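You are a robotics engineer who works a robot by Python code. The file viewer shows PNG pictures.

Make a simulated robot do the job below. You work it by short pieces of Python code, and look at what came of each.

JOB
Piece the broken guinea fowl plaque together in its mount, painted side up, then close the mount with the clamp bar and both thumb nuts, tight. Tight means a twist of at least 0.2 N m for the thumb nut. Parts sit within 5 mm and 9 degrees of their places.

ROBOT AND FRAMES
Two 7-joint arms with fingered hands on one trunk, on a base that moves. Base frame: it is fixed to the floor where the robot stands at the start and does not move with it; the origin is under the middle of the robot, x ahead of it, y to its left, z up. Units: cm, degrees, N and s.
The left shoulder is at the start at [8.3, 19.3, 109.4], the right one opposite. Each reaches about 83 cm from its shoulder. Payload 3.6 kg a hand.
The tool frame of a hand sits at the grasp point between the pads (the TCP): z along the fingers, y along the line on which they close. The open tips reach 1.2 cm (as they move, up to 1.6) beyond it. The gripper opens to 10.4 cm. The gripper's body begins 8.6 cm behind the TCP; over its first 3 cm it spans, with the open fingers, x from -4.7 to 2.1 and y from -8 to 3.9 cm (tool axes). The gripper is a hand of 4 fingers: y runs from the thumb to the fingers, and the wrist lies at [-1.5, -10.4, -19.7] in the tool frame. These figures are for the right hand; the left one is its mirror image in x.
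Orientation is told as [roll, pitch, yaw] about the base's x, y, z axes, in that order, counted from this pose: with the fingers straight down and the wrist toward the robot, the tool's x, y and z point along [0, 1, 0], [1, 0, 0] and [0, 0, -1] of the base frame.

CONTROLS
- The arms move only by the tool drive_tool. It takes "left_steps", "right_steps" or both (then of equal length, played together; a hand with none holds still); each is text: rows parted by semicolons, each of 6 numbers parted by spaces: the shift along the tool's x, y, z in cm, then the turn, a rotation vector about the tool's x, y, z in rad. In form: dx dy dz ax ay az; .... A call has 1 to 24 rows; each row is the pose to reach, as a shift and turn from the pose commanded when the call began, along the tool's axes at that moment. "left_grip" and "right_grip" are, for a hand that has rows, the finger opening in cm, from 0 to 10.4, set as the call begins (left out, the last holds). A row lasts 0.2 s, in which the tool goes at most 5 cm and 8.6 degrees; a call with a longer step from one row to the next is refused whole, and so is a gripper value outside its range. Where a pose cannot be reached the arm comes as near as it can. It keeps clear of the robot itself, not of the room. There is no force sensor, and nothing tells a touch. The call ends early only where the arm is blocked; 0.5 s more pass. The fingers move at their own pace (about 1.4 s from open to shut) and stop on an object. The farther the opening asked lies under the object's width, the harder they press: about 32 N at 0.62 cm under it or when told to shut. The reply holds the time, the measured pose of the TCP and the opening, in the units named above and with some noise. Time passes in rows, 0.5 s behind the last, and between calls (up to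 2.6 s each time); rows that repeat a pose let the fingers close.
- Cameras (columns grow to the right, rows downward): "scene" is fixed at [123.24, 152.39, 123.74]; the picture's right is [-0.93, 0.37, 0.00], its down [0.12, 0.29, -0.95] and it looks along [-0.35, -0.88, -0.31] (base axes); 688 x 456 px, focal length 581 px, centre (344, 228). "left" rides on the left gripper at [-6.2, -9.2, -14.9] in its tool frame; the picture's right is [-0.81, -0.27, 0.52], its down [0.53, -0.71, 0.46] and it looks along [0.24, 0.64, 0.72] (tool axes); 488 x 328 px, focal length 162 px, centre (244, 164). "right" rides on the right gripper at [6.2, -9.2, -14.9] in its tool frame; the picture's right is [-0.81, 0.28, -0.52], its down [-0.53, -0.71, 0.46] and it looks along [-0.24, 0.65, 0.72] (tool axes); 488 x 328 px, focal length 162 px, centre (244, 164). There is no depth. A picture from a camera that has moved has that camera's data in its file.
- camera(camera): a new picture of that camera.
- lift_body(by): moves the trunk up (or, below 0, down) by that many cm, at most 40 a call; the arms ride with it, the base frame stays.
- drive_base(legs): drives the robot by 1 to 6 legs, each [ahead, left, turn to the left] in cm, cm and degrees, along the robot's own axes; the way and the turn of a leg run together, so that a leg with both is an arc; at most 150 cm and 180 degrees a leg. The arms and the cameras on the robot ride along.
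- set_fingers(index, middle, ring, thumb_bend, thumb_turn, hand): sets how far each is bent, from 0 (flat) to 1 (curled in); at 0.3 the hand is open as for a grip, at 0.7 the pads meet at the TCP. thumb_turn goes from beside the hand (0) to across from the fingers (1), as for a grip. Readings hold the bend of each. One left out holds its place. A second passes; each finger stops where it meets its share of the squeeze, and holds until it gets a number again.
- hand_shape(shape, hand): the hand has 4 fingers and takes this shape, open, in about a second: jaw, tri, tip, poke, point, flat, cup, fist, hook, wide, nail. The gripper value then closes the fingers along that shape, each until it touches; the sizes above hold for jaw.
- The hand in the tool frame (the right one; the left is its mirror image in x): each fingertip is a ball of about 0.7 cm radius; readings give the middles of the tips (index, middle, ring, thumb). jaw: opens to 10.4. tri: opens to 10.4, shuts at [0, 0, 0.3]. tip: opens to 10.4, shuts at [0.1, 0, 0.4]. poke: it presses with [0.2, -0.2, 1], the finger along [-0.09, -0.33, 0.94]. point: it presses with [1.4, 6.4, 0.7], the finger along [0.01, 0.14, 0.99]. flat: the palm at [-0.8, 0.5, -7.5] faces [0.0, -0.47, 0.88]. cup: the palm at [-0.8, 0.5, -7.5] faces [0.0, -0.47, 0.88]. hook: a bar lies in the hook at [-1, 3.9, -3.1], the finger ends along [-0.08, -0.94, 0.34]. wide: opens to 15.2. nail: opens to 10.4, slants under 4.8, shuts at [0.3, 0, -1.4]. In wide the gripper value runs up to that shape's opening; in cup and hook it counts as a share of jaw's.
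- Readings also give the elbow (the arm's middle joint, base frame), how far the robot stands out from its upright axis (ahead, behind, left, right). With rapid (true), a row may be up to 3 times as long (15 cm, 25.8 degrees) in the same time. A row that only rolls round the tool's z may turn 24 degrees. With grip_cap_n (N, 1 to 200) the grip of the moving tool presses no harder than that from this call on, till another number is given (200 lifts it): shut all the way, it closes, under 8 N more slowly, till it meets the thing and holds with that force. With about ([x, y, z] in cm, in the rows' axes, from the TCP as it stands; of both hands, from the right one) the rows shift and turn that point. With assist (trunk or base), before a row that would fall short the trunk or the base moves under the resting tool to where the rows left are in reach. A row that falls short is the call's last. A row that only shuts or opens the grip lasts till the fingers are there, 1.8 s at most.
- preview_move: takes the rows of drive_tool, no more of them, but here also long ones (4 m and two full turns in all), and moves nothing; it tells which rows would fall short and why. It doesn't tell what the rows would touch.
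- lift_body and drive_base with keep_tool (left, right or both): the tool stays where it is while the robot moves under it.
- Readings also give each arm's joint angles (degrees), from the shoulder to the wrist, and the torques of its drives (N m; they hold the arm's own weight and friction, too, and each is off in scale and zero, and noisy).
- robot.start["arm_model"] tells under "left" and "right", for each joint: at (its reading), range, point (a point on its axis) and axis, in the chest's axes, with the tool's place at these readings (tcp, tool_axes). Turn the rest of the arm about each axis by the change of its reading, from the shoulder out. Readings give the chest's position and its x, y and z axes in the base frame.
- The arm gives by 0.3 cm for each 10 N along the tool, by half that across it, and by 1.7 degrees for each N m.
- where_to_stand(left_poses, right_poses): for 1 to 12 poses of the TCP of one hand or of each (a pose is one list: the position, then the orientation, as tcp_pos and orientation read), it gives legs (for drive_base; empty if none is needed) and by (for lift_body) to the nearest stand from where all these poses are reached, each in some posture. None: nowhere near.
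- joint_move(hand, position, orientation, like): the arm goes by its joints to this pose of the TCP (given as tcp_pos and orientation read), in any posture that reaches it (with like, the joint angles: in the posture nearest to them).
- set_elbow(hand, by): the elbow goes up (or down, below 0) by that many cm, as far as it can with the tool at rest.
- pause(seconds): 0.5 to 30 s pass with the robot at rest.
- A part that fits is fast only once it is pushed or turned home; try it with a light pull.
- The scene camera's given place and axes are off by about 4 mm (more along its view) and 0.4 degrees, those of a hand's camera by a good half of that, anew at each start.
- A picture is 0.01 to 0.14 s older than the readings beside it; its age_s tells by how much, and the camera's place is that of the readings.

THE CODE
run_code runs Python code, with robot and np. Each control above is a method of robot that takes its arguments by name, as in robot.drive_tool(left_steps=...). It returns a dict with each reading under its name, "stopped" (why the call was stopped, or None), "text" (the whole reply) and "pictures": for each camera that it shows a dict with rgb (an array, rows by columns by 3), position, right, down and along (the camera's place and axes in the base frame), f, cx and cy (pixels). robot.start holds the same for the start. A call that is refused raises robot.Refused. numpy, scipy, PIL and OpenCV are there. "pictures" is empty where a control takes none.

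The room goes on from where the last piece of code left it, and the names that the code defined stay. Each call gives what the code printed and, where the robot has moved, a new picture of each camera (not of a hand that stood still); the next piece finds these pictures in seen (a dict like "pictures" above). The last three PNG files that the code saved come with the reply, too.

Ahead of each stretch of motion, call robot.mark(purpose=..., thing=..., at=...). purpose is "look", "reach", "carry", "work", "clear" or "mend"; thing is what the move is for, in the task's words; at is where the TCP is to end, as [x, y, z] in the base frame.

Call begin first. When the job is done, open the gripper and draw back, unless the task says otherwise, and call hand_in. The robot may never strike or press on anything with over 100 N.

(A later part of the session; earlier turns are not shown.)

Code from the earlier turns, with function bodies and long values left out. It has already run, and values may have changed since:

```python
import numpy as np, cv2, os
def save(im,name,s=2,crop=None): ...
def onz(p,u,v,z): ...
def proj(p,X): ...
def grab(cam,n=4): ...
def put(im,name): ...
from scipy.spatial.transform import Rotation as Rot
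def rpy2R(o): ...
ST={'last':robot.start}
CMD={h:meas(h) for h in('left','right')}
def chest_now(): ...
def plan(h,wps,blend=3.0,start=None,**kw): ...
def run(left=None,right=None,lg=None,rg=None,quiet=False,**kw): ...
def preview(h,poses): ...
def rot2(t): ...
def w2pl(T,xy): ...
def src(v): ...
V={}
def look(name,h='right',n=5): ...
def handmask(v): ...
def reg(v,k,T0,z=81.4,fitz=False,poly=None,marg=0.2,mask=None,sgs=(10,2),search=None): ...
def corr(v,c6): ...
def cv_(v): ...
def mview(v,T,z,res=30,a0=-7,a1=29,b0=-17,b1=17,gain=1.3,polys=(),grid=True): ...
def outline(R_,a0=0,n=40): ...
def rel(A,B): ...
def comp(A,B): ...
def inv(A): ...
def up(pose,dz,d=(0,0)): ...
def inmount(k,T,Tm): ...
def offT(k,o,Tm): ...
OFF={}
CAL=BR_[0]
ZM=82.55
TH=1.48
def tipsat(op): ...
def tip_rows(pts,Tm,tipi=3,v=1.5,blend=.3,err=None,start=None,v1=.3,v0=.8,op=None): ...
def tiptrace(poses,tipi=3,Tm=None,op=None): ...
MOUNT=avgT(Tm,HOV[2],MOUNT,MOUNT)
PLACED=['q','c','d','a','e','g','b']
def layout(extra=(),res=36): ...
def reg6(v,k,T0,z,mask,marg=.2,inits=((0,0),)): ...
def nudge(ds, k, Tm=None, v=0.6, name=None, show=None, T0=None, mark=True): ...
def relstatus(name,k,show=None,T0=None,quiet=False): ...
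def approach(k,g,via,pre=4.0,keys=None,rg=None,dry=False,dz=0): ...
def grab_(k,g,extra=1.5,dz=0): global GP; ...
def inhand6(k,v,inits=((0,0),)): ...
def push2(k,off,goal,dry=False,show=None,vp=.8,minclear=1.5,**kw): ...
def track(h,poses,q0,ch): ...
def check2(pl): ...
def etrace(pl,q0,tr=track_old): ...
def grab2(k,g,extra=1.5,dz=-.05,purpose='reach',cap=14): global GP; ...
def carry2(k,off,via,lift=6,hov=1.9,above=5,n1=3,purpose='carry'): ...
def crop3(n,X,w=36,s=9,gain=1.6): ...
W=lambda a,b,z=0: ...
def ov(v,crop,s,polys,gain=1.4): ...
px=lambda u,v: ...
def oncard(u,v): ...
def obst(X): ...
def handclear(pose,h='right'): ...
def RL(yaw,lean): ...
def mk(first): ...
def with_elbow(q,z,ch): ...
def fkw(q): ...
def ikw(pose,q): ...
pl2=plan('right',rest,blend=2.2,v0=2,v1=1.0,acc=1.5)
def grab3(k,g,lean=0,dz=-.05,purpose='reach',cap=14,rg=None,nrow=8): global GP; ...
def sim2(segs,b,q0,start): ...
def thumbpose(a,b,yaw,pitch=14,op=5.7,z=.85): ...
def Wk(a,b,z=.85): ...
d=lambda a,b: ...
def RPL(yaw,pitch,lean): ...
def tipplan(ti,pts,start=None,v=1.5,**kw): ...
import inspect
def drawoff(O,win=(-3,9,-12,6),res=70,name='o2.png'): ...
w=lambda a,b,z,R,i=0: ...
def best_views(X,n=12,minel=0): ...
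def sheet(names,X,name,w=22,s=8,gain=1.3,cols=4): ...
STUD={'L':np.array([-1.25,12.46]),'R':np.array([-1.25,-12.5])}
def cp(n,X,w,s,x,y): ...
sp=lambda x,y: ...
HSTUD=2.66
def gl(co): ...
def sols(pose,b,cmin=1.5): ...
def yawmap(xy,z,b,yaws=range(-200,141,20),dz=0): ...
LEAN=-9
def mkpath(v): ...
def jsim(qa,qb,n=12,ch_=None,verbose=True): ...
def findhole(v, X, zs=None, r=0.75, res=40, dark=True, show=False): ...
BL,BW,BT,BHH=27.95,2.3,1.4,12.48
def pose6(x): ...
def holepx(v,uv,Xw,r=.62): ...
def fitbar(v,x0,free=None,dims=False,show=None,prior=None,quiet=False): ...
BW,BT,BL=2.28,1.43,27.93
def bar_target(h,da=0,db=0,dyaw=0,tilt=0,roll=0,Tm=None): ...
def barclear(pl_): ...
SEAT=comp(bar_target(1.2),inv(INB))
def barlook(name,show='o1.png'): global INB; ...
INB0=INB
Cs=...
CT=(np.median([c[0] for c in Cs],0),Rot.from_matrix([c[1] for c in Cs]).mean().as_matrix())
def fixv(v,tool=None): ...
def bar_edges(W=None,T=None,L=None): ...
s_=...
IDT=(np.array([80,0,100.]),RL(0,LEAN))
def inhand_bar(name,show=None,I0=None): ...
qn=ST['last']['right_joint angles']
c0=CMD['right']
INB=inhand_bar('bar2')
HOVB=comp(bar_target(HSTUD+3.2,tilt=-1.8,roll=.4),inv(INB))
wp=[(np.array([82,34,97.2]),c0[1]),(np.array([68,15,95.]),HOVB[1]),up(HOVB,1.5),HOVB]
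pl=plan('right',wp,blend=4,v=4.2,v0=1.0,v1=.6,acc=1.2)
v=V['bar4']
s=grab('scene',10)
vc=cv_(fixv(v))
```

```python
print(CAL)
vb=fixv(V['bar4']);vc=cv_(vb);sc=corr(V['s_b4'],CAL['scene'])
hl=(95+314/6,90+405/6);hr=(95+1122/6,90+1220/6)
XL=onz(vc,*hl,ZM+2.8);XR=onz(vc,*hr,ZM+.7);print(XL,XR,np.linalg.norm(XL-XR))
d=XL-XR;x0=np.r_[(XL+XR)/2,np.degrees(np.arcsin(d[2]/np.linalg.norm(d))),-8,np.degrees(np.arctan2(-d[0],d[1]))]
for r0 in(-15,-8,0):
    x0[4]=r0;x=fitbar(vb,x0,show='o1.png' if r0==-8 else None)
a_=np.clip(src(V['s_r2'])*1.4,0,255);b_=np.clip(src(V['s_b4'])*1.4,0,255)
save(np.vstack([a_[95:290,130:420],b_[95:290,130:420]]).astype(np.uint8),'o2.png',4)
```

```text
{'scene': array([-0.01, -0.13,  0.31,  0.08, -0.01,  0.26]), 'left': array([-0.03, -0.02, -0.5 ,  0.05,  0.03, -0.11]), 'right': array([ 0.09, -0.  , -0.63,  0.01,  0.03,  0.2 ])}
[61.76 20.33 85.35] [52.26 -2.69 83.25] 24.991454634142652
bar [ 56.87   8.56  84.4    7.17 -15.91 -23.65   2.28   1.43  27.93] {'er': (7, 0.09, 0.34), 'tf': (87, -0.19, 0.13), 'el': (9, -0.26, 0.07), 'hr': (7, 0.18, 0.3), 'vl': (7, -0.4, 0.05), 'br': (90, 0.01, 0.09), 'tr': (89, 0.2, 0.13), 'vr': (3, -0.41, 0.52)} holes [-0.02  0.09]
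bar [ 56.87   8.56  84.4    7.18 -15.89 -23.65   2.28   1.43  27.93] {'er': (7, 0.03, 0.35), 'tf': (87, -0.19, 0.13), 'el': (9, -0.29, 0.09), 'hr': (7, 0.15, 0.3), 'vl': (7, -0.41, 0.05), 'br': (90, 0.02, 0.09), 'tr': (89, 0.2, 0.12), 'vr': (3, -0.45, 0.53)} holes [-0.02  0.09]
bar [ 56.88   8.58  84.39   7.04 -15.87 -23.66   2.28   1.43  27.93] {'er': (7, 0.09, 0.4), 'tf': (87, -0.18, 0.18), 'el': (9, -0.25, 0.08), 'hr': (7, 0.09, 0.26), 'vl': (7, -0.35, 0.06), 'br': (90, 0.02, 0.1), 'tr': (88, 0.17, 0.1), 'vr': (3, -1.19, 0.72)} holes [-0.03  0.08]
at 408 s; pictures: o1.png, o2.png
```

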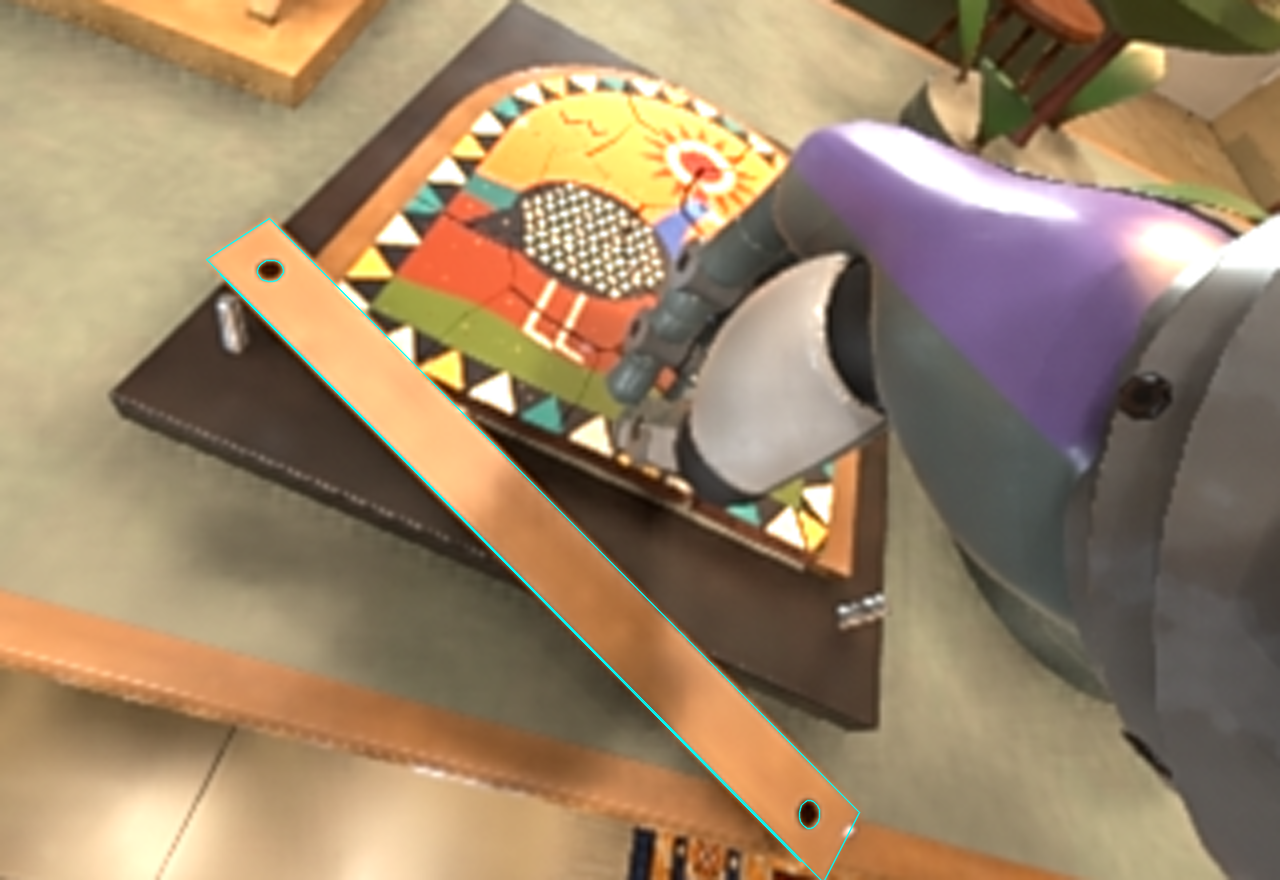

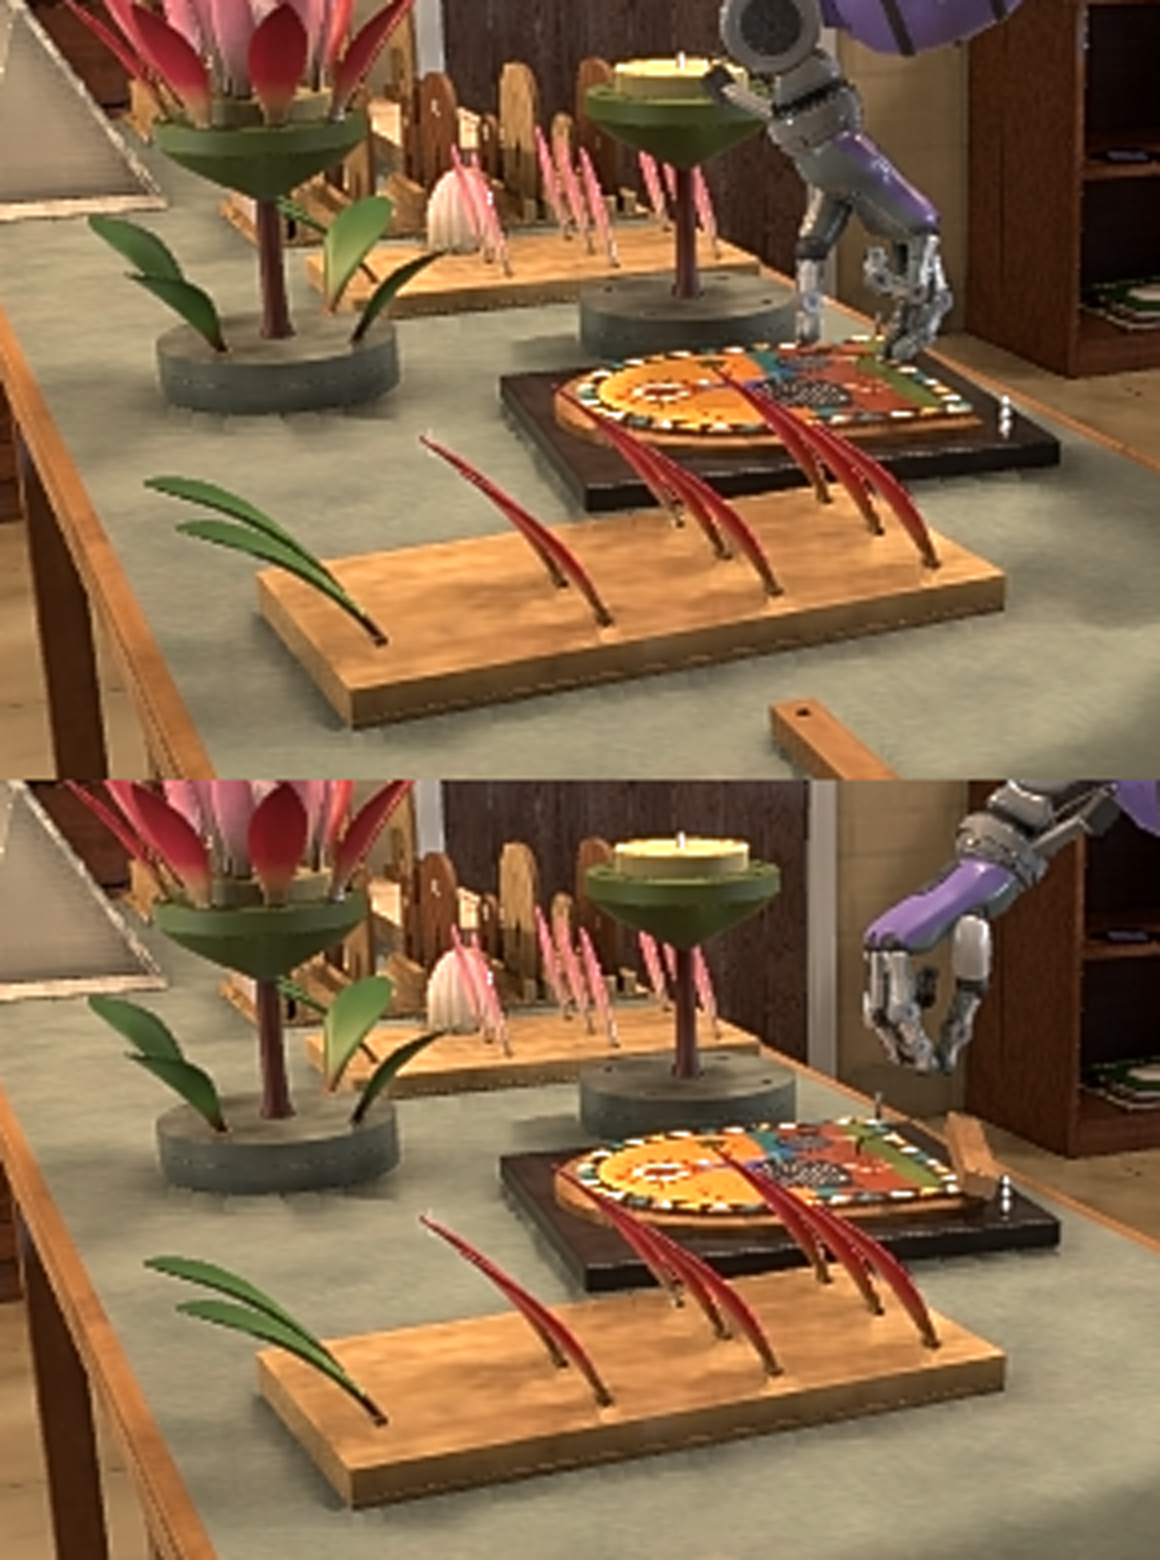

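```python
def plaquefit(v,extra_mask=None,ks=None,quiet=False,Tm=None):
    # 6-DOF pose of the plaque (all shards at OFF) in this view's world; returns pose (p,R) of the plaque frame at z=ZM
    Tm=MOUNT if Tm is None else Tm;vc=cv_(v);hm=handmask(v)
    if extra_mask is not None: hm=hm|extra_mask
    out={}
    for j in ks or PLACED:
        T,x,cc=reg(vc,j,offT(j,OFF[j],Tm),z=ZM+TH,mask=hm);out[j]=(T,cc)
    return out
def barmask(v,pose,grow=3):
    vc=cv_(v);p,R=pose;P=np.array([[a*BW/2,b*BL/2,z] for a in(1,-1) for b in(1,-1) for z in(0,-BT)]);m=np.zeros((328,488),np.uint8)
    cv2.fillConvexPoly(m,cv2.convexHull(proj(vc,p+P@R.T).round().astype(np.int32)),1);return cv2.dilate(m,np.ones((grow,grow),np.uint8))
x0[4]=-16;XD=fitbar(vb,x0);out=plaquefit(vb,barmask(vb,pose6(XD)))
for j,(T,cc) in out.items(): print(j,inmount(j,T,MOUNT).round(2),round(cc,2),OFF[j])
pb=pose6(XD);print('normal',rot2(-MOUNT[2])@pb[1][:2,2],np.degrees(np.arccos(pb[1][2,2])),w2pl(MOUNT,pb[0][:2]),pb[0][2]-ZM)
for a in(1,-1):
  for y in(14,10,6,0,-4,-8,-14):
    X=pb[0]+pb[1]@np.array([a*BW/2,y,-BT]);print(a,y,w2pl(MOUNT,X[:2]).round(2),round(X[2]-ZM,2),end=' | ')
  print()
```

```text
bar [ 56.87   8.56  84.4    7.19 -15.91 -23.65   2.28   1.43  27.93] {'er': (7, 0.02, 0.35), 'tf': (87, -0.19, 0.13), 'el': (9, -0.27, 0.08), 'hr': (7, 0.02, 0.28), 'vl': (7, -0.4, 0.05), 'br': (90, 0.01, 0.09), 'tr': (89, 0.19, 0.12), 'vr': (3, -0.4, 0.52)} holes [-0.02  0.09]
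q [ 0.14 -0.18 -0.1 ] 0.08 (0.1, 0.03, 0)
c [ 0.11 -0.3   0.22] 0.08 (0.04, -0.05, 0.5)
d [ 0.08 -0.1   0.  ] 0.06 (0.1, 0.12, 2)
a [ 0.06 -0.08  1.42] 0.07 (-0.02, 0.1, 1.5)
e [ 0.2  -0.11  0.04] 0.03 (0.14, 0.03, 0)
g [ 0.16 -0.33 -0.05] 0.04 (0.1, -0.14, -0.2)
b [ 0.1  -0.03  0.  ] 9 (0.1, -0.03, 0)
o [ 0.14 -0.05  0.39] 0.18 (0.06, 0.1, 0.8)
m [ 0.05 -0.13  1.94] 0.18 (-0.06, 0.02, 0.9)
i [ 0.15 -0.04  2.3 ] 9 (0.15, -0.04, 2.3)
n [ 0.2  -0.06 -0.9 ] 9 (0.2, -0.06, -0.9)
h [0.22 0.02 0.53] 0.09 (0.15, 0.18, 0.4)
p [ 0.23 -0.06  2.2 ] 9 (0.23, -0.06, 2.2)
j [ 0.11 -0.09 -0.18] 0.01 (0.1, 0.03, -0.1)
f [0.15 0.28 0.2 ] 9 (0.15, 0.28, 0.2)
l [ 0.08  0.03 -0.02] 0.02 (0.05, 0.18, 0.2)
k [ 0.08 -0.08 -0.4 ] 9 (0.08, -0.08, -0.4)
normal [-0.3  -0.02] 17.42291117711974 [-3.79 -0.02] 1.8468329085801827
1 14 [ 2.07 12.81] 2.48 | 1 10 [0.81 9.05] 2.0 | 1 6 [-0.45  5.28] 1.52 | 1 0 [-2.33 -0.37] 0.79 | 1 -4 [-3.59 -4.14] 0.31 | 1 -8 [-4.85 -7.9 ] -0.17 | 1 -14 [ -6.74 -13.55] -0.89 | 
-1 14 [ 0.02 13.58] 1.86 | -1 10 [-1.24  9.81] 1.37 | -1 6 [-2.5   6.05] 0.89 | -1 0 [-4.39  0.4 ] 0.17 | -1 -4 [-5.65 -3.37] -0.31 | -1 -8 [-6.91 -7.13] -0.79 | -1 -14 [ -8.8  -12.78] -1.52 |
at 408 s; pictures: none, as the robot has not moved
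```

```python
def bar_grip(pb,depth=.72,back=0): return comp(pb,(np.array([.1,0,-(depth-.33)+back]),rpy2R([0,0,0])))
pb=pose6(XD-[0,0,.08,0,0,0]);G2=bar_grip(pb);H2=bar_grip(pb,back=2.3)
print(G2[0],Rot.from_matrix(G2[1]@rpy2R([0,0,0]).T).as_euler('xyz',degrees=True))
qn=ST['last']['right_joint angles'];ch=chest_now()
pl=plan('right',[H2],v=2,w=6,v0=.6,v1=.5,acc=.8);pl2=pl+plan('right',[G2],start=H2,v=1);print(len(pl),check2(pl2),preview('right',pl2).split('\n')[0]);etrace(pl2,qn);tiptrace(pl2,op=4.0)
```

```text
Traceback (most recent call last):
  File "code264", line 2, in <module>
    pb=pose6(XD-[0,0,.08,0,0,0]);G2=bar_grip(pb);H2=bar_grip(pb,back=2.3)
             ~~^~~~~~~~~~~~~~~~
ValueError: operands could not be broadcast together with shapes (9,) (6,)
at 408 s; pictures: none, as the robot has not moved
```

```python
pb=pose6(XD[:6]-[0,0,.08,0,0,0]);G2=bar_grip(pb);H2=bar_grip(pb,back=2.3)
print(G2[0],Rot.from_matrix(G2[1]@rpy2R([0,0,0]).T).as_euler('xyz',degrees=True))
qn=ST['last']['right_joint angles'];ch=chest_now()
pl=plan('right',[H2],v=2,w=6,v0=.6,v1=.5,acc=.8);pl2=pl+plan('right',[G2],start=H2,v=1);print(len(pl),check2(pl2),preview('right',pl2).split('\n')[0]);etrace(pl2,qn);tiptrace(pl2,op=4.0)
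```

```text
[57.07  8.52 83.97] [  7.19 -15.91 -23.65]
ikerr 0.02 {'table': 3.4, 'mount': 2.3, 'A': 14.1, 'B': 25.9, 'petals': 22.3, 'card': 17.1} [ 107.  135. -110.  115.  149.  -10.  -59.] min|q6| 10.0
ikerr 0.01 {'table': 3.4, 'mount': 2.3, 'A': 14.1, 'B': 25.9, 'petals': 22.3, 'card': 17.1} [ 123.  139. -112.  115.  109.  -21.  -26.] min|q6| 21.0
7 14.1 every row is in reach
   0 [59.  8. 89.] [119. 126. -94. 101. 120. -54. -34.] [ 25.  21. 112.] (17.1, 'card', 7) 0.0
   3 [57.  8. 87.] [ 121.  136. -102.  112.  115.  -36.  -29.] [ 20.  25. 111.] (17.1, 'card', 7) 0.0
   6 [56.  9. 86.] [ 122.  142. -108.  117.  110.  -24.  -26.] [ 18.  27. 110.] (17.1, 'card', 7) 0.0
   9 [57.  9. 84.] [ 123.  139. -112.  115.  109.  -21.  -26.] [ 19.  27. 110.] (17.1, 'card', 7) 0.0
   9 [57.  9. 84.] [ 123.  139. -112.  115.  109.  -21.  -26.] [ 19.  27. 110.] (17.1, 'card', 7) 0.0
[[-4.2, -0.7, 6.5], [1.3, 0.0, 6.8], [1.3, -1.7, 6.5]]
[[-4.7, -0.4, 5.8], [0.9, 0.0, 6.3], [0.8, -1.7, 6.0]]
[[-5.3, -0.0, 4.9], [0.3, -0.0, 5.7], [0.0, -1.8, 5.5]]
[[-5.8, 0.3, 4.1], [-0.3, -0.1, 5.1], [-0.7, -1.8, 4.9]]
[[-6.2, 0.6, 3.4], [-0.8, -0.1, 4.6], [-1.2, -1.8, 4.4]]
[[-6.5, 0.7, 2.9], [-1.2, -0.1, 4.3], [-1.7, -1.8, 4.1]]
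[[-6.7, 0.9, 2.6], [-1.4, -0.1, 4.1], [-1.9, -1.8, 3.9]]
[[-6.5, 0.9, 1.8], [-1.2, -0.1, 3.4], [-1.7, -1.8, 3.2]]
[[-6.3, 0.9, 1.1], [-1.0, -0.1, 2.6], [-1.5, -1.8, 2.4]]
[[-6.0, 0.9, 0.4], [-0.7, -0.1, 1.9], [-1.3, -1.8, 1.7]]
at 408 s; pictures: scene
```

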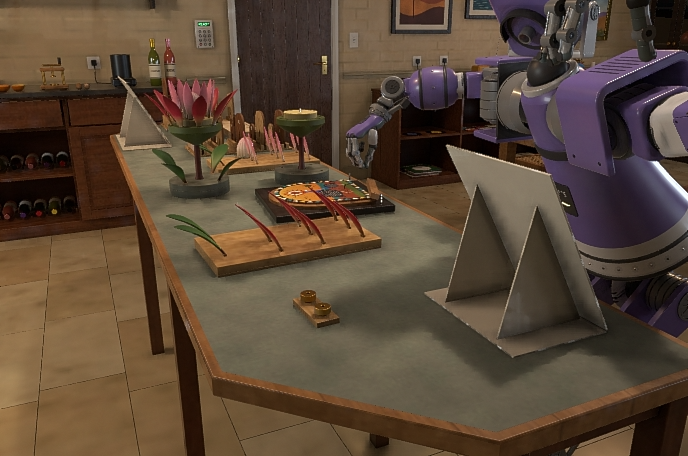

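```python
robot.mark(purpose='mend',thing='clamp bar: pick it up again',at=G2[0].round(1).tolist())
run(right=pl,rg=4.0,grip_cap_n=26)
v=look('bar5',n=8);vb=fixv(v);XD2=fitbar(vb,XD,show='o1.png');print(XD2-XD);print(ST['last']['right_fingertips'])
out=plaquefit(vb,barmask(vb,pose6(XD2)))
for j,(T,cc) in out.items():
    if cc<.2: print(j,(inmount(j,T,MOUNT)-OFF[j]).round(2),round(cc,2))
```

```text
right [56.17, 8.67, 86.13] [7.3, -16.0, -23.7] open 3.92 elbow [18.36, 28.07, 110.24] q [121.6, 142.2, -107.2, 116.9, 110.7, -24.4, -26.2] err [-0.21  0.16 -0.04]
t 409.8 base [37.92, 66.25, -6.3] chest [43.91, 65.67, 112.04] stopped None
bar [ 56.95   8.79  84.18   6.73 -17.02 -23.51   2.28   1.43  27.93] {'er': (7, -0.02, 0.14), 'tf': (59, -0.13, 0.28), 'el': (9, -0.17, 0.09), 'hr': (7, 0.64, 0.11), 'vl': (7, -0.31, 0.07), 'br': (57, 0.17, 0.19), 'tr': (63, 0.09, 0.1), 'vr': (6, 0.04, 0.22)} holes [0.04 0.31]
[ 0.09  0.23 -0.22 -0.46 -1.11  0.14  0.    0.    0.  ]
[[0.82, 2.68, 0.4], [-0.86, 2.7, 0.35], [-2.46, -0.69, -5.61], [-0.05, -2.83, 0.3]]
q [-0.18  0.03  0.8 ] 0.16
d [-0.25 -0.04 -1.95] 0.12
a [-0.14  0.09 -1.31] 0.15
e [-0.12  0.05 -0.08] 0.06
g [-0.12  0.04  1.35] 0.13
h [-0.1   0.07  0.16] 0.18
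j [-0.13  0.05  0.17] 0.02
at 410 s; pictures: scene, right, o1.png
```

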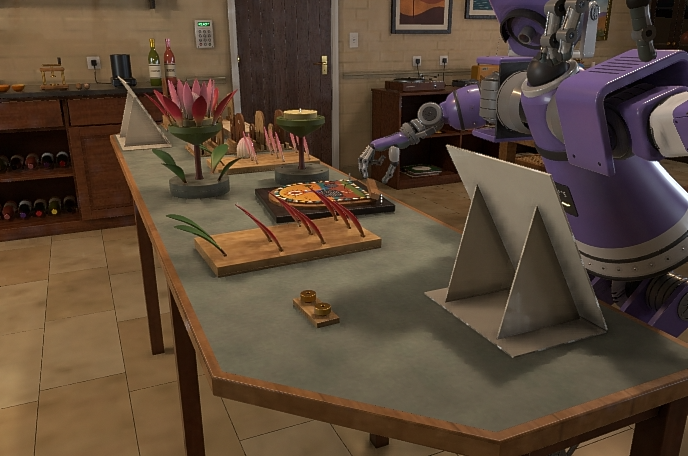

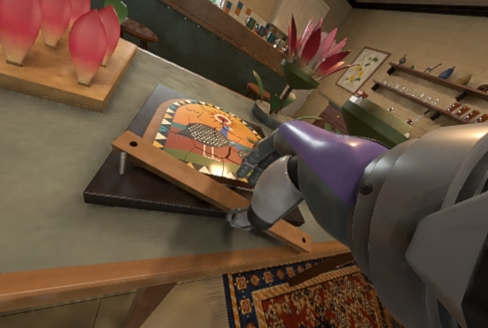

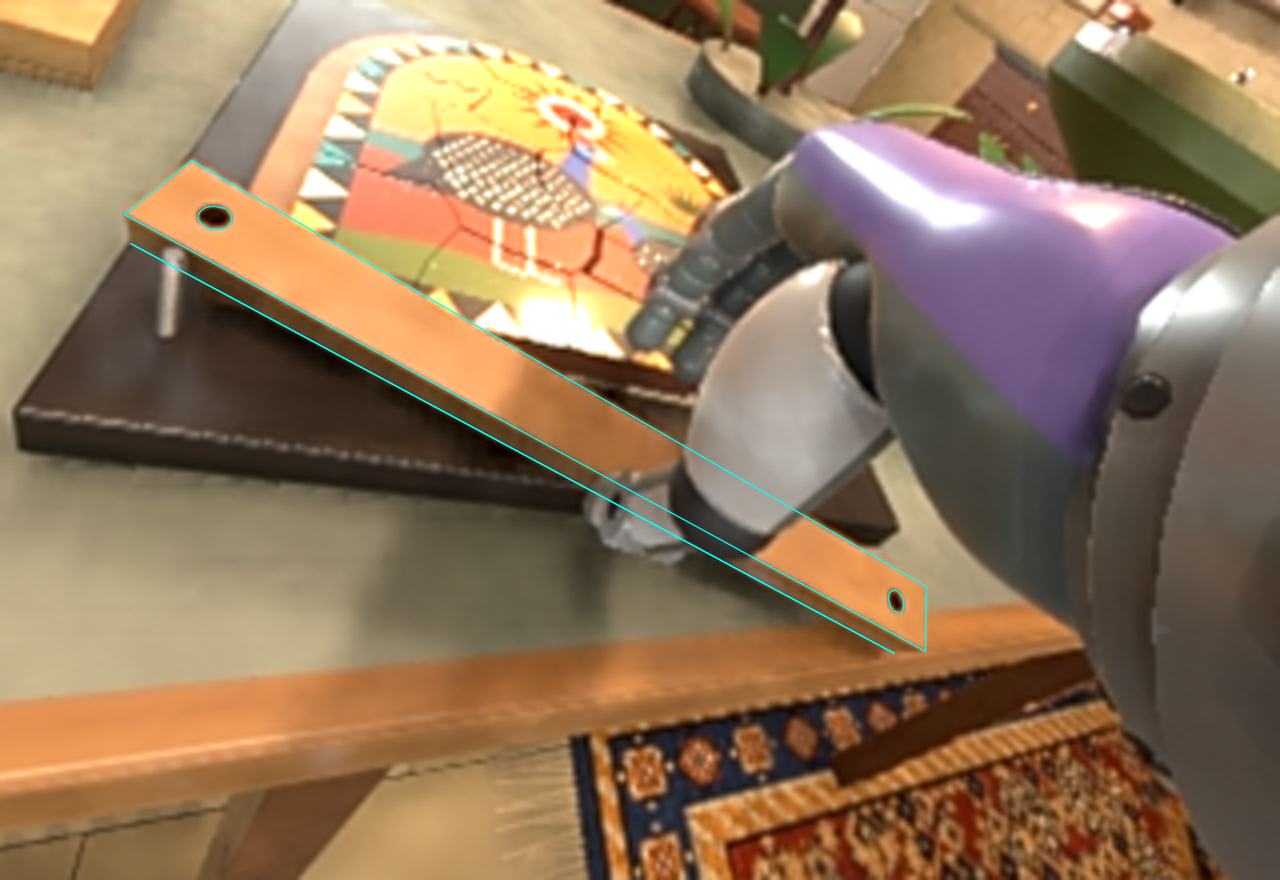

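```python
pb=pose6([56.93,8.74,84.21,6.9,-16.8,-23.55]);G2=bar_grip(pb,depth=.75)
pl=plan('right',[G2],v=1.0,v0=.7,v1=.4);print(len(pl),preview('right',pl).split('\n')[0])
run(right=pl,quiet=True)
run(right=[G2]*8,rg=0,grip_cap_n=26)
t=ST['last'];print(t['right_opening'],t['right_fingertips'],t['right_bend'])
v=look('bar6',n=8);INB=inhand_bar('bar6',show='o1.png',I0=rel(G2,pb))
```

```text
3 every row is in reach
right [56.95, 8.75, 83.9] [6.7, -16.9, -23.4] open 1.43 elbow [18.64, 27.13, 109.1] q [123.6, 140.5, -112.6, 116.1, 108.6, -20.0, -27.2] err [-0.2   0.05  0.06]
t 413.6 base [37.92, 66.25, -6.3] chest [43.92, 65.65, 112.04] stopped None
1.43 [[0.96, 1.44, 0.29], [-0.79, 1.44, 0.44], [-2.47, -0.54, -6.52], [0.06, -1.84, 0.28]] [0.64, 0.65, 1.0, 0.62, 1.0]
bar [ 79.79   0.   100.49   8.55   0.64   0.35   2.28   1.43  27.93] {'er': (7, -0.02, 0.19), 'tf': (46, -0.2, 0.33), 'el': (9, -0.0, 0.05), 'hr': (7, 0.44, 0.17), 'vl': (7, -0.49, 0.08), 'br': (59, 0.2, 0.27), 'tr': (64, 0.02, 0.14), 'vr': (7, 0.25, 0.26)} holes [0.02 0.18]
at 414 s; pictures: scene, right, o1.png
```

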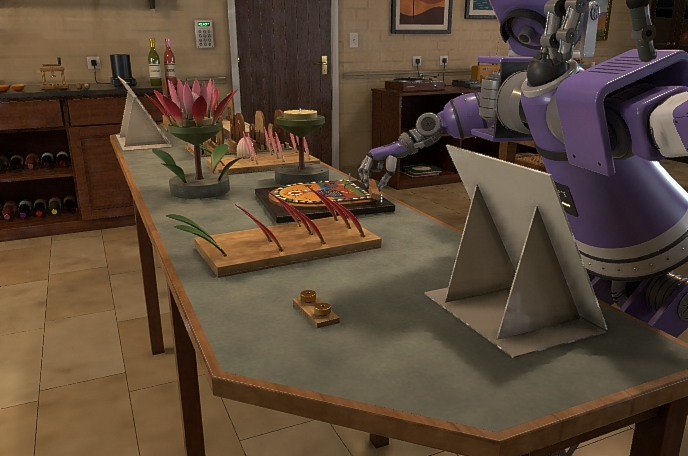

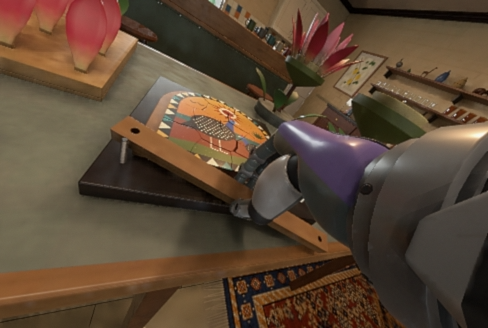

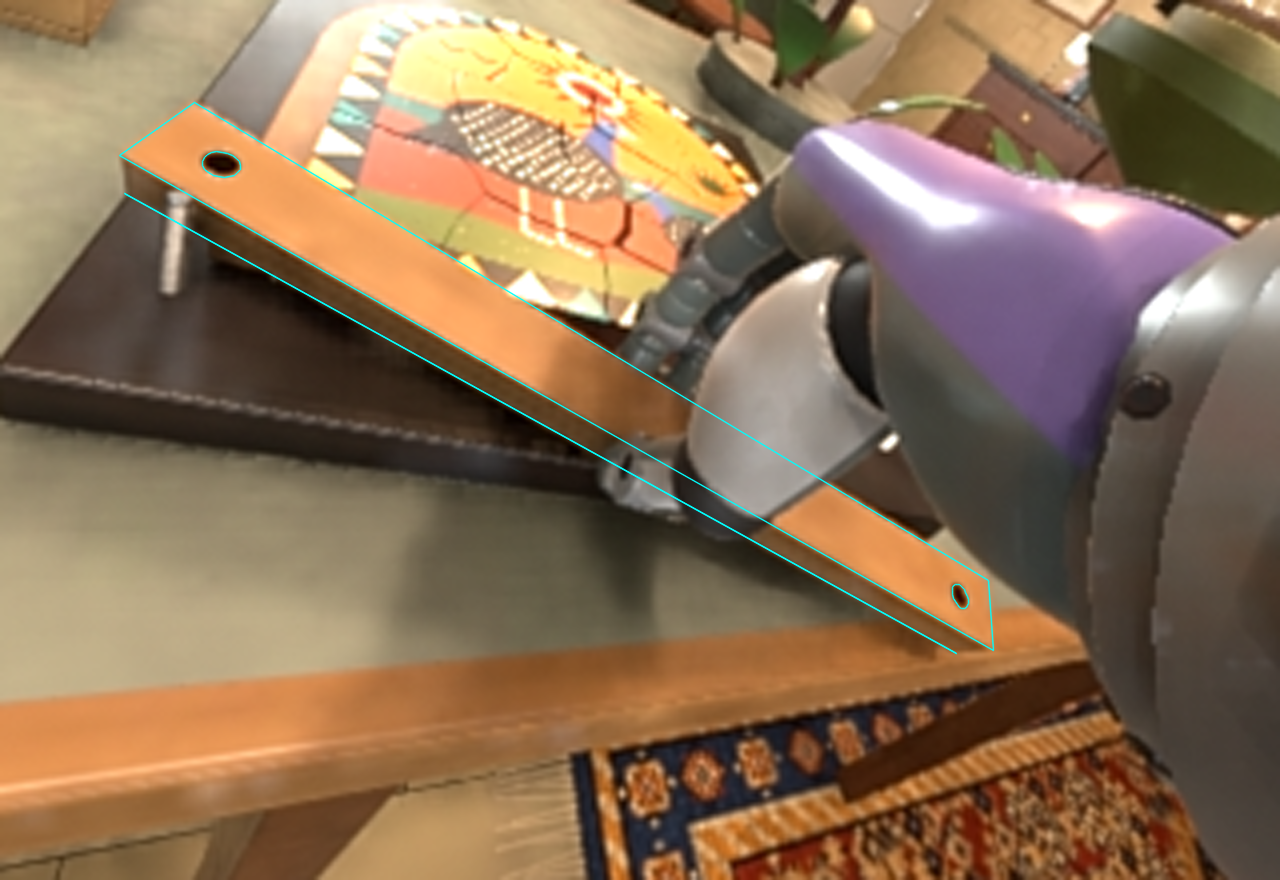

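```python
def bar_vs_mount(pl_):
    out=[];Pb=np.array([[a*BW/2,y,-BT] for a in(-1,-.5,0,.5,1) for y in np.linspace(-BL/2,BL/2,57)])
    for ps in pl_:
        p,R=comp(ps,INB);X=p+Pb@R.T;ab=w2pl(MOUNT,X[:,:2]);z=X[:,2]-ZM
        floor=np.where((ab[:,0]>0)&(np.abs(ab[:,1])<10.6),1.48,np.where((ab[:,0]>0)&(np.abs(ab[:,1])<12.2),.82,np.where(ab[:,0]>-4.5,0,-2.1)))
        ds=[np.hypot(np.maximum(np.linalg.norm(ab-STUD[k],axis=1)-.3,0),np.maximum(z-HSTUD,0)).min() for k in 'LR']
        out.append(np.round([(z-floor).min(),*ds],1).tolist())
    return out
HOVB=comp(bar_target(HSTUD+3.0,tilt=-1.8,roll=.4),inv(INB));print(HOVB[0],Rot.from_matrix(HOVB[1]@rpy2R([0,0,0]).T).as_euler('xyz',degrees=True))
c0=CMD['right'];Rm=Rot.from_matrix([c0[1],HOVB[1]]).mean(weights=[.65,.35]).as_matrix()
pl=plan('right',[(c0[0]+[0,0,1.5],c0[1]),(c0[0]+[.7,0,3.8],Rm),HOVB],blend=1,v=1.1,w=3.2,v0=.35,v1=.25,acc=.25)
qn=ST['last']['right_joint angles'];ch=chest_now();print(len(pl),check2(pl),preview('right',pl).split('\n')[0]);print(bar_vs_mount(pl));etrace(pl,qn)
```

```text
[59.61  8.31 89.16] [-1.34 -0.29 -3.41]
ikerr 0.02 {'table': 3.6, 'mount': 2.3, 'A': 15.8, 'B': 26.2, 'petals': 20.8, 'card': 17.1} [104. 127. -88. 111. 113. -40. -31.] min|q6| 13.0
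ikerr 0.02 {'table': 3.6, 'mount': 2.3, 'A': 15.8, 'B': 26.2, 'petals': 20.8, 'card': 17.1} [111. 127. -90. 111. 109. -44. -28.] min|q6| 20.0
13 15.8 every row is in reach
[[0.4, 0.4, 4.7], [1.1, 0.4, 4.6], [1.9, 0.6, 4.2], [2.5, 1.1, 3.6], [3.1, 1.7, 3.1], [3.3, 1.9, 2.7], [3.4, 2.0, 2.4], [3.5, 2.2, 2.4], [3.6, 2.3, 2.6], [3.7, 2.4, 2.9], [4.4, 2.5, 3.1], [5.2, 2.6, 3.3], [5.2, 2.6, 3.4]]
   0 [57.  9. 84.] [ 123.  140. -112.  116.  109.  -20.  -26.] [ 19.  27. 110.] (17.1, 'card', 7) 0.0
   3 [58.  9. 87.] [ 119.  138. -105.  117.  109.  -26.  -25.] [ 20.  26. 111.] (17.1, 'card', 7) 0.0
   6 [58.  9. 88.] [115. 134. -98. 115. 109. -34. -26.] [ 21.  24. 113.] (17.1, 'card', 7) 0.0
   9 [59.  8. 89.] [112. 130. -93. 112. 109. -41. -27.] [ 23.  23. 114.] (17.1, 'card', 7) 0.0
   12 [60.  8. 89.] [111. 127. -90. 111. 109. -44. -28.] [ 24.  22. 114.] (17.1, 'card', 7) 0.0
   12 [60.  8. 89.] [111. 127. -90. 111. 109. -44. -28.] [ 24.  22. 114.] (17.1, 'card', 7) 0.0
at 414 s; pictures: scene
```

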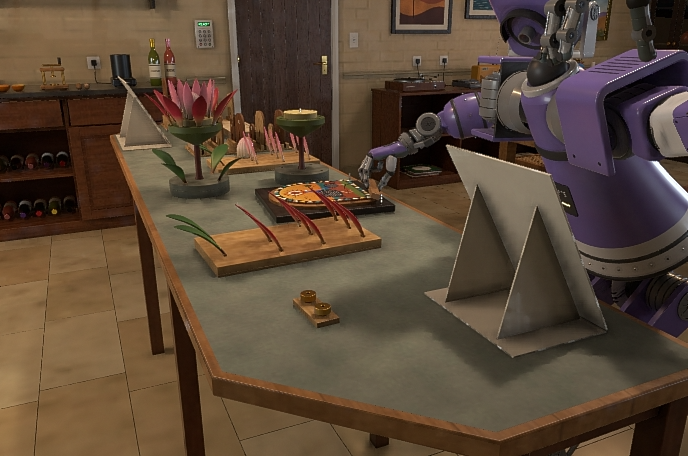

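```python
robot.mark(purpose='carry',thing='clamp bar',at=comp(bar_target(1.4),inv(INB))[0].round(1).tolist())
run(right=pl[:3]);PLB=pl[3:]
t=ST['last'];print(t['right_opening'],t['right_fingertips'])
v=look('bar7',n=8);I=inhand_bar('bar7',show='o1.png')
```

```text
right [57.07, 8.83, 85.99] [6.1, -15.7, -21.8] open 1.42 elbow [18.91, 26.99, 110.24] q [120.1, 140.7, -106.1, 117.5, 111.1, -23.5, -26.4] err [-0.24  0.13  0.11]
t 414.7 base [37.92, 66.25, -6.3] chest [44.16, 65.69, 111.28] stopped None
1.42 [[0.96, 1.44, 0.29], [-0.79, 1.44, 0.44], [-2.45, -0.35, -6.63], [0.06, -1.84, 0.28]]
bar [ 79.8    0.03 100.46   6.82   0.79   1.03   2.28   1.43  27.93] {'er': (7, -0.13, 0.26), 'tf': (45, 0.11, 0.36), 'el': (9, 0.08, 0.05), 'hr': (7, 0.59, 0.26), 'vl': (7, -0.32, 0.11), 'br': (56, 0.11, 0.27), 'tr': (64, 0.1, 0.08), 'vr': (7, 0.42, 0.27)} holes [-0.01  0.22]
at 415 s; pictures: scene, right, o1.png
```

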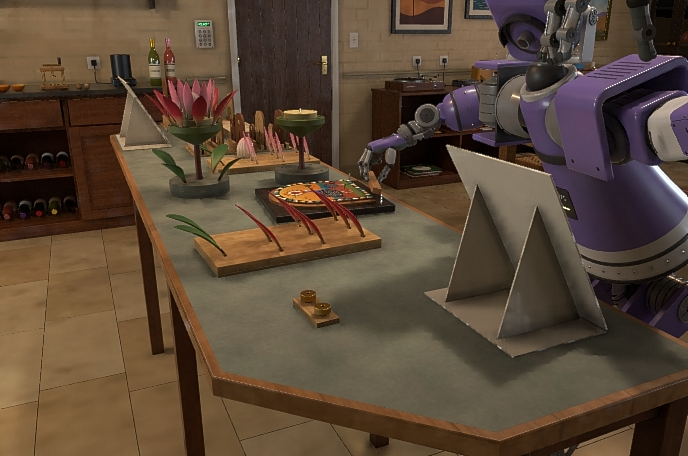

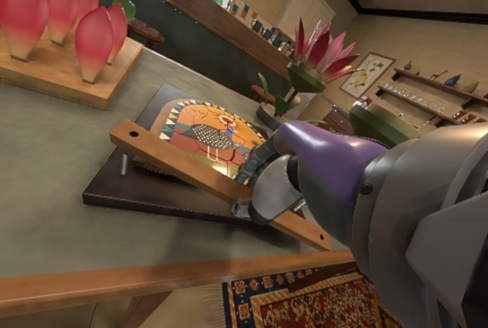

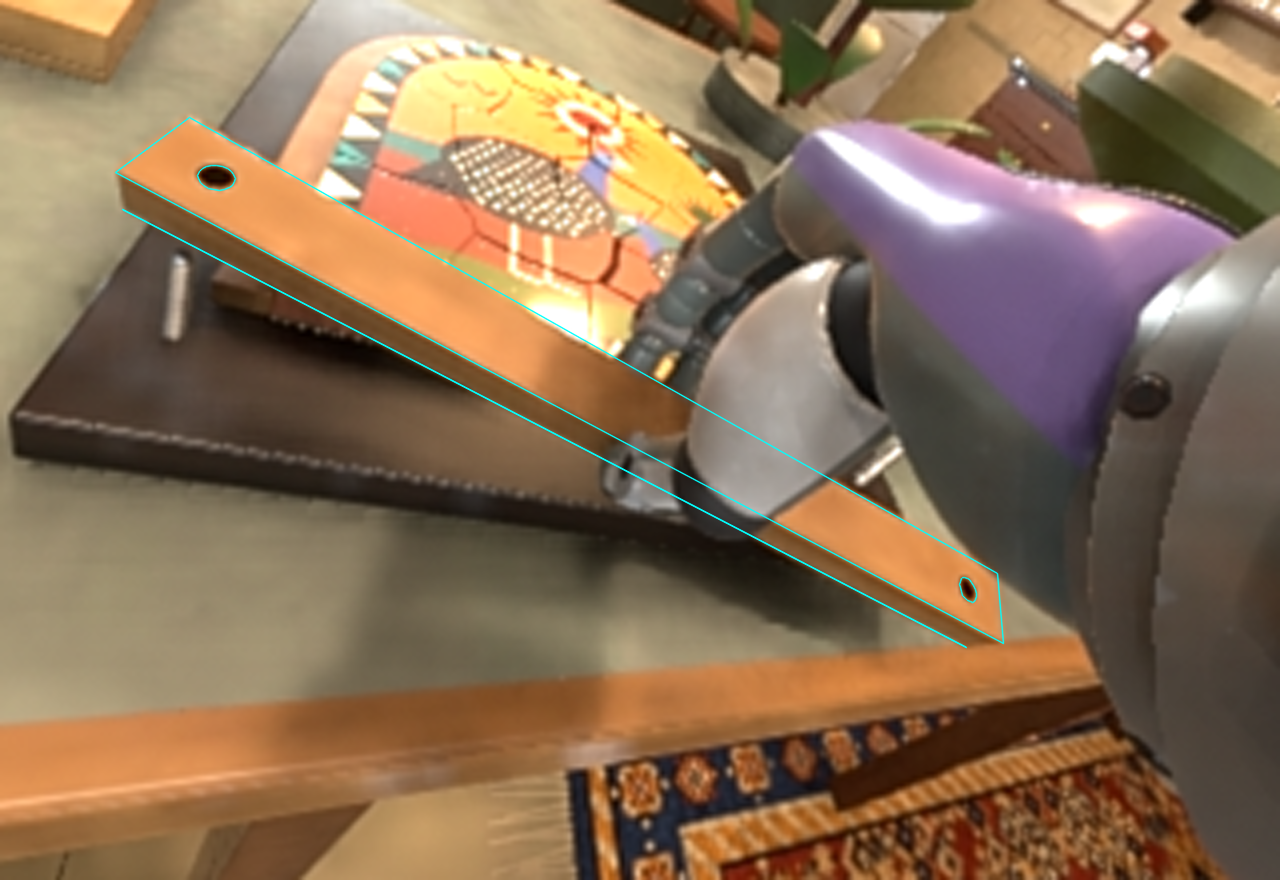

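```python
INB=I
HOVB=comp(bar_target(HSTUD+3.0,tilt=-1.5,roll=.4),inv(INB))
c0=CMD['right'];Rm=Rot.from_matrix([c0[1],HOVB[1]]).mean(weights=[.7,.3]).as_matrix()
pl=plan('right',[(c0[0]+[.5,0,1.8],Rm),HOVB],blend=1,v=1.1,w=3.2,v0=.4,v1=.25,acc=.25);print(len(pl),preview('right',pl).split('\n')[0],bar_vs_mount(pl))
run(right=pl)
t=ST['last'];print(t['right_opening'],t['right_fingertips'])
v=look('bar8',n=12);I=inhand_bar('bar8',show='o1.png')
```

```text
11 every row is in reach [[1.9, 0.4, 3.9], [2.3, 0.8, 3.5], [2.9, 1.4, 3.1], [3.2, 1.7, 2.8], [3.3, 1.9, 2.5], [3.5, 2.1, 2.5], [3.6, 2.3, 2.7], [3.7, 2.4, 2.9], [5.1, 2.5, 3.1], [5.2, 2.6, 3.2], [5.3, 2.7, 3.3]]
right [59.35, 8.33, 89.29] [0.7, -0.6, -4.0] open 1.41 elbow [24.37, 22.13, 113.59] q [110.5, 128.0, -88.6, 109.8, 112.8, -45.9, -29.6] err [-0.25  0.03  0.1 ]
t 417.2 base [37.92, 66.25, -6.3] chest [44.17, 65.69, 111.29] stopped None
1.41 [[0.96, 1.44, 0.29], [-0.79, 1.44, 0.44], [-2.45, -0.35, -6.63], [0.14, -1.8, 0.31]]
bar [ 79.78   0.02 100.51   6.95   0.87  -0.12   2.28   1.43  27.93] {'er': (7, -0.09, 0.35), 'tf': (47, -0.18, 0.2), 'el': (9, -0.11, 0.08), 'hr': (7, 0.35, 0.41), 'vl': (7, -0.5, 0.07), 'br': (62, 0.21, 0.19), 'tr': (63, 0.1, 0.19), 'vr': (7, 0.23, 0.41)} holes [0.07 0.14]
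at 417 s; pictures: scene, right, o1.png
```

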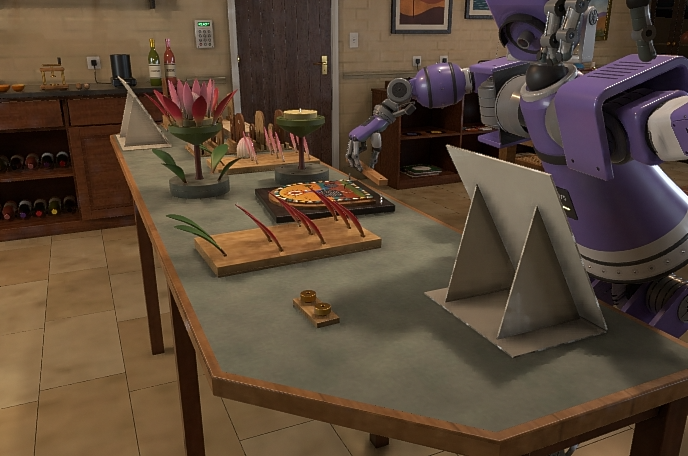

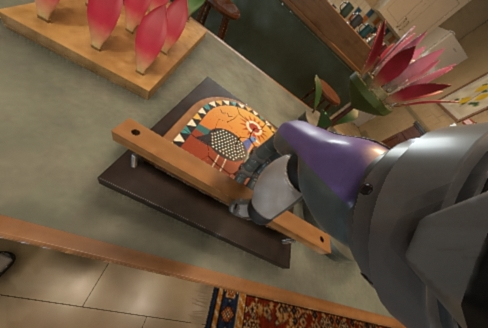

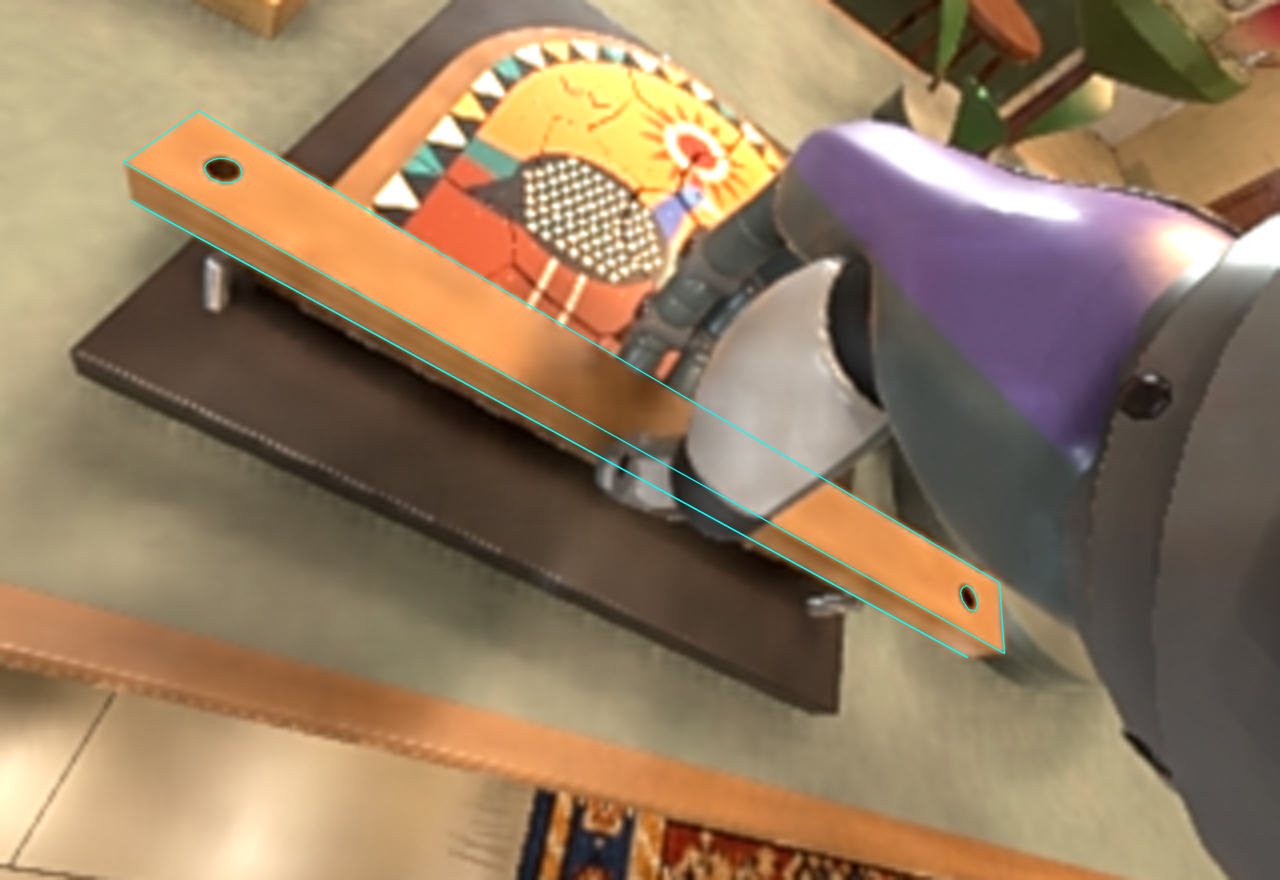

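```python
INB=I
V['bar8']=fixv(V['bar8']);V['bar4']=fixv(V['bar4'],(np.array([59.49,7.5,89.85]),V['bar4']['tool'][1]))
def studcrop(v,k,Tp,w=14,s=20,gain=2.2,draw=True,ab=None):
    vc=cv_(v);ab=STUD[k] if ab is None else ab;X=lambda da,db,z:Tp[0]+Tp[1]@np.array([ab[0]+da,ab[1]+db,z])
    u_=proj(vc,X(0,0,1.3)).round().astype(int);cr=(u_[0]-w,u_[1]-w,u_[0]+w,u_[1]+w)
    ring=lambda z:[X(.3*np.cos(t_),.3*np.sin(t_),z) for t_ in np.arange(0,6.28,.3)]
    im=255*np.clip(src(v)/255*gain/2,0,1)**.6;im=cv2.resize(im[cr[1]:cr[3],cr[0]:cr[2]].astype(np.uint8),None,fx=s,fy=s,interpolation=cv2.INTER_CUBIC)
    if draw:
        for P in(ring(0),ring(HSTUD)): cv2.polylines(im,[((proj(vc,np.array(P))-cr[:2])*s).round().astype(np.int32)],True,(0,255,255),1,cv2.LINE_AA)
    return im,cr
TP0=pose6([*MOUNT[:2],ZM,0,0,MOUNT[2]])
put(np.vstack([np.hstack([studcrop(V[n],k,TP0)[0] for k in'LR']) for n in('bar8','bar4')]),'o1.png')
```

```text
at 417 s; pictures: o1.png
```

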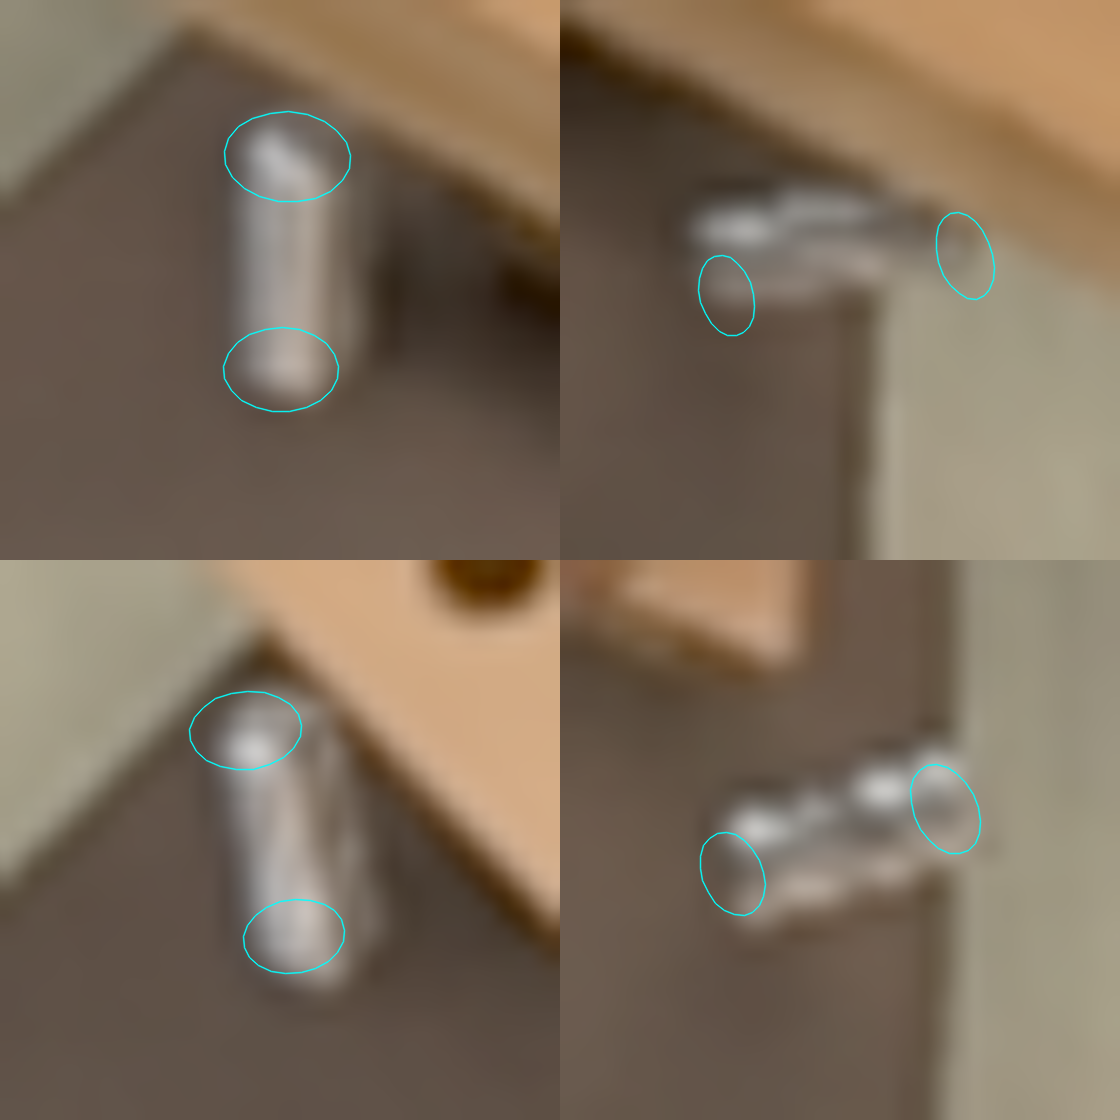

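```python
import matplotlib
put(np.vstack([np.hstack([studcrop(V[n],k,TP0,w=18,s=9,draw=False)[0] for n in('bar5','bar6','bar7','fin0')]) for k in'LR']),'o1.png')
save((255*np.clip(src(V['bar8'])/255*1.3,0,1)**.7).astype(np.uint8),'o2.png',6,(90,120,340,290))
```

```text
at 417 s; pictures: o1.png, o2.png
```

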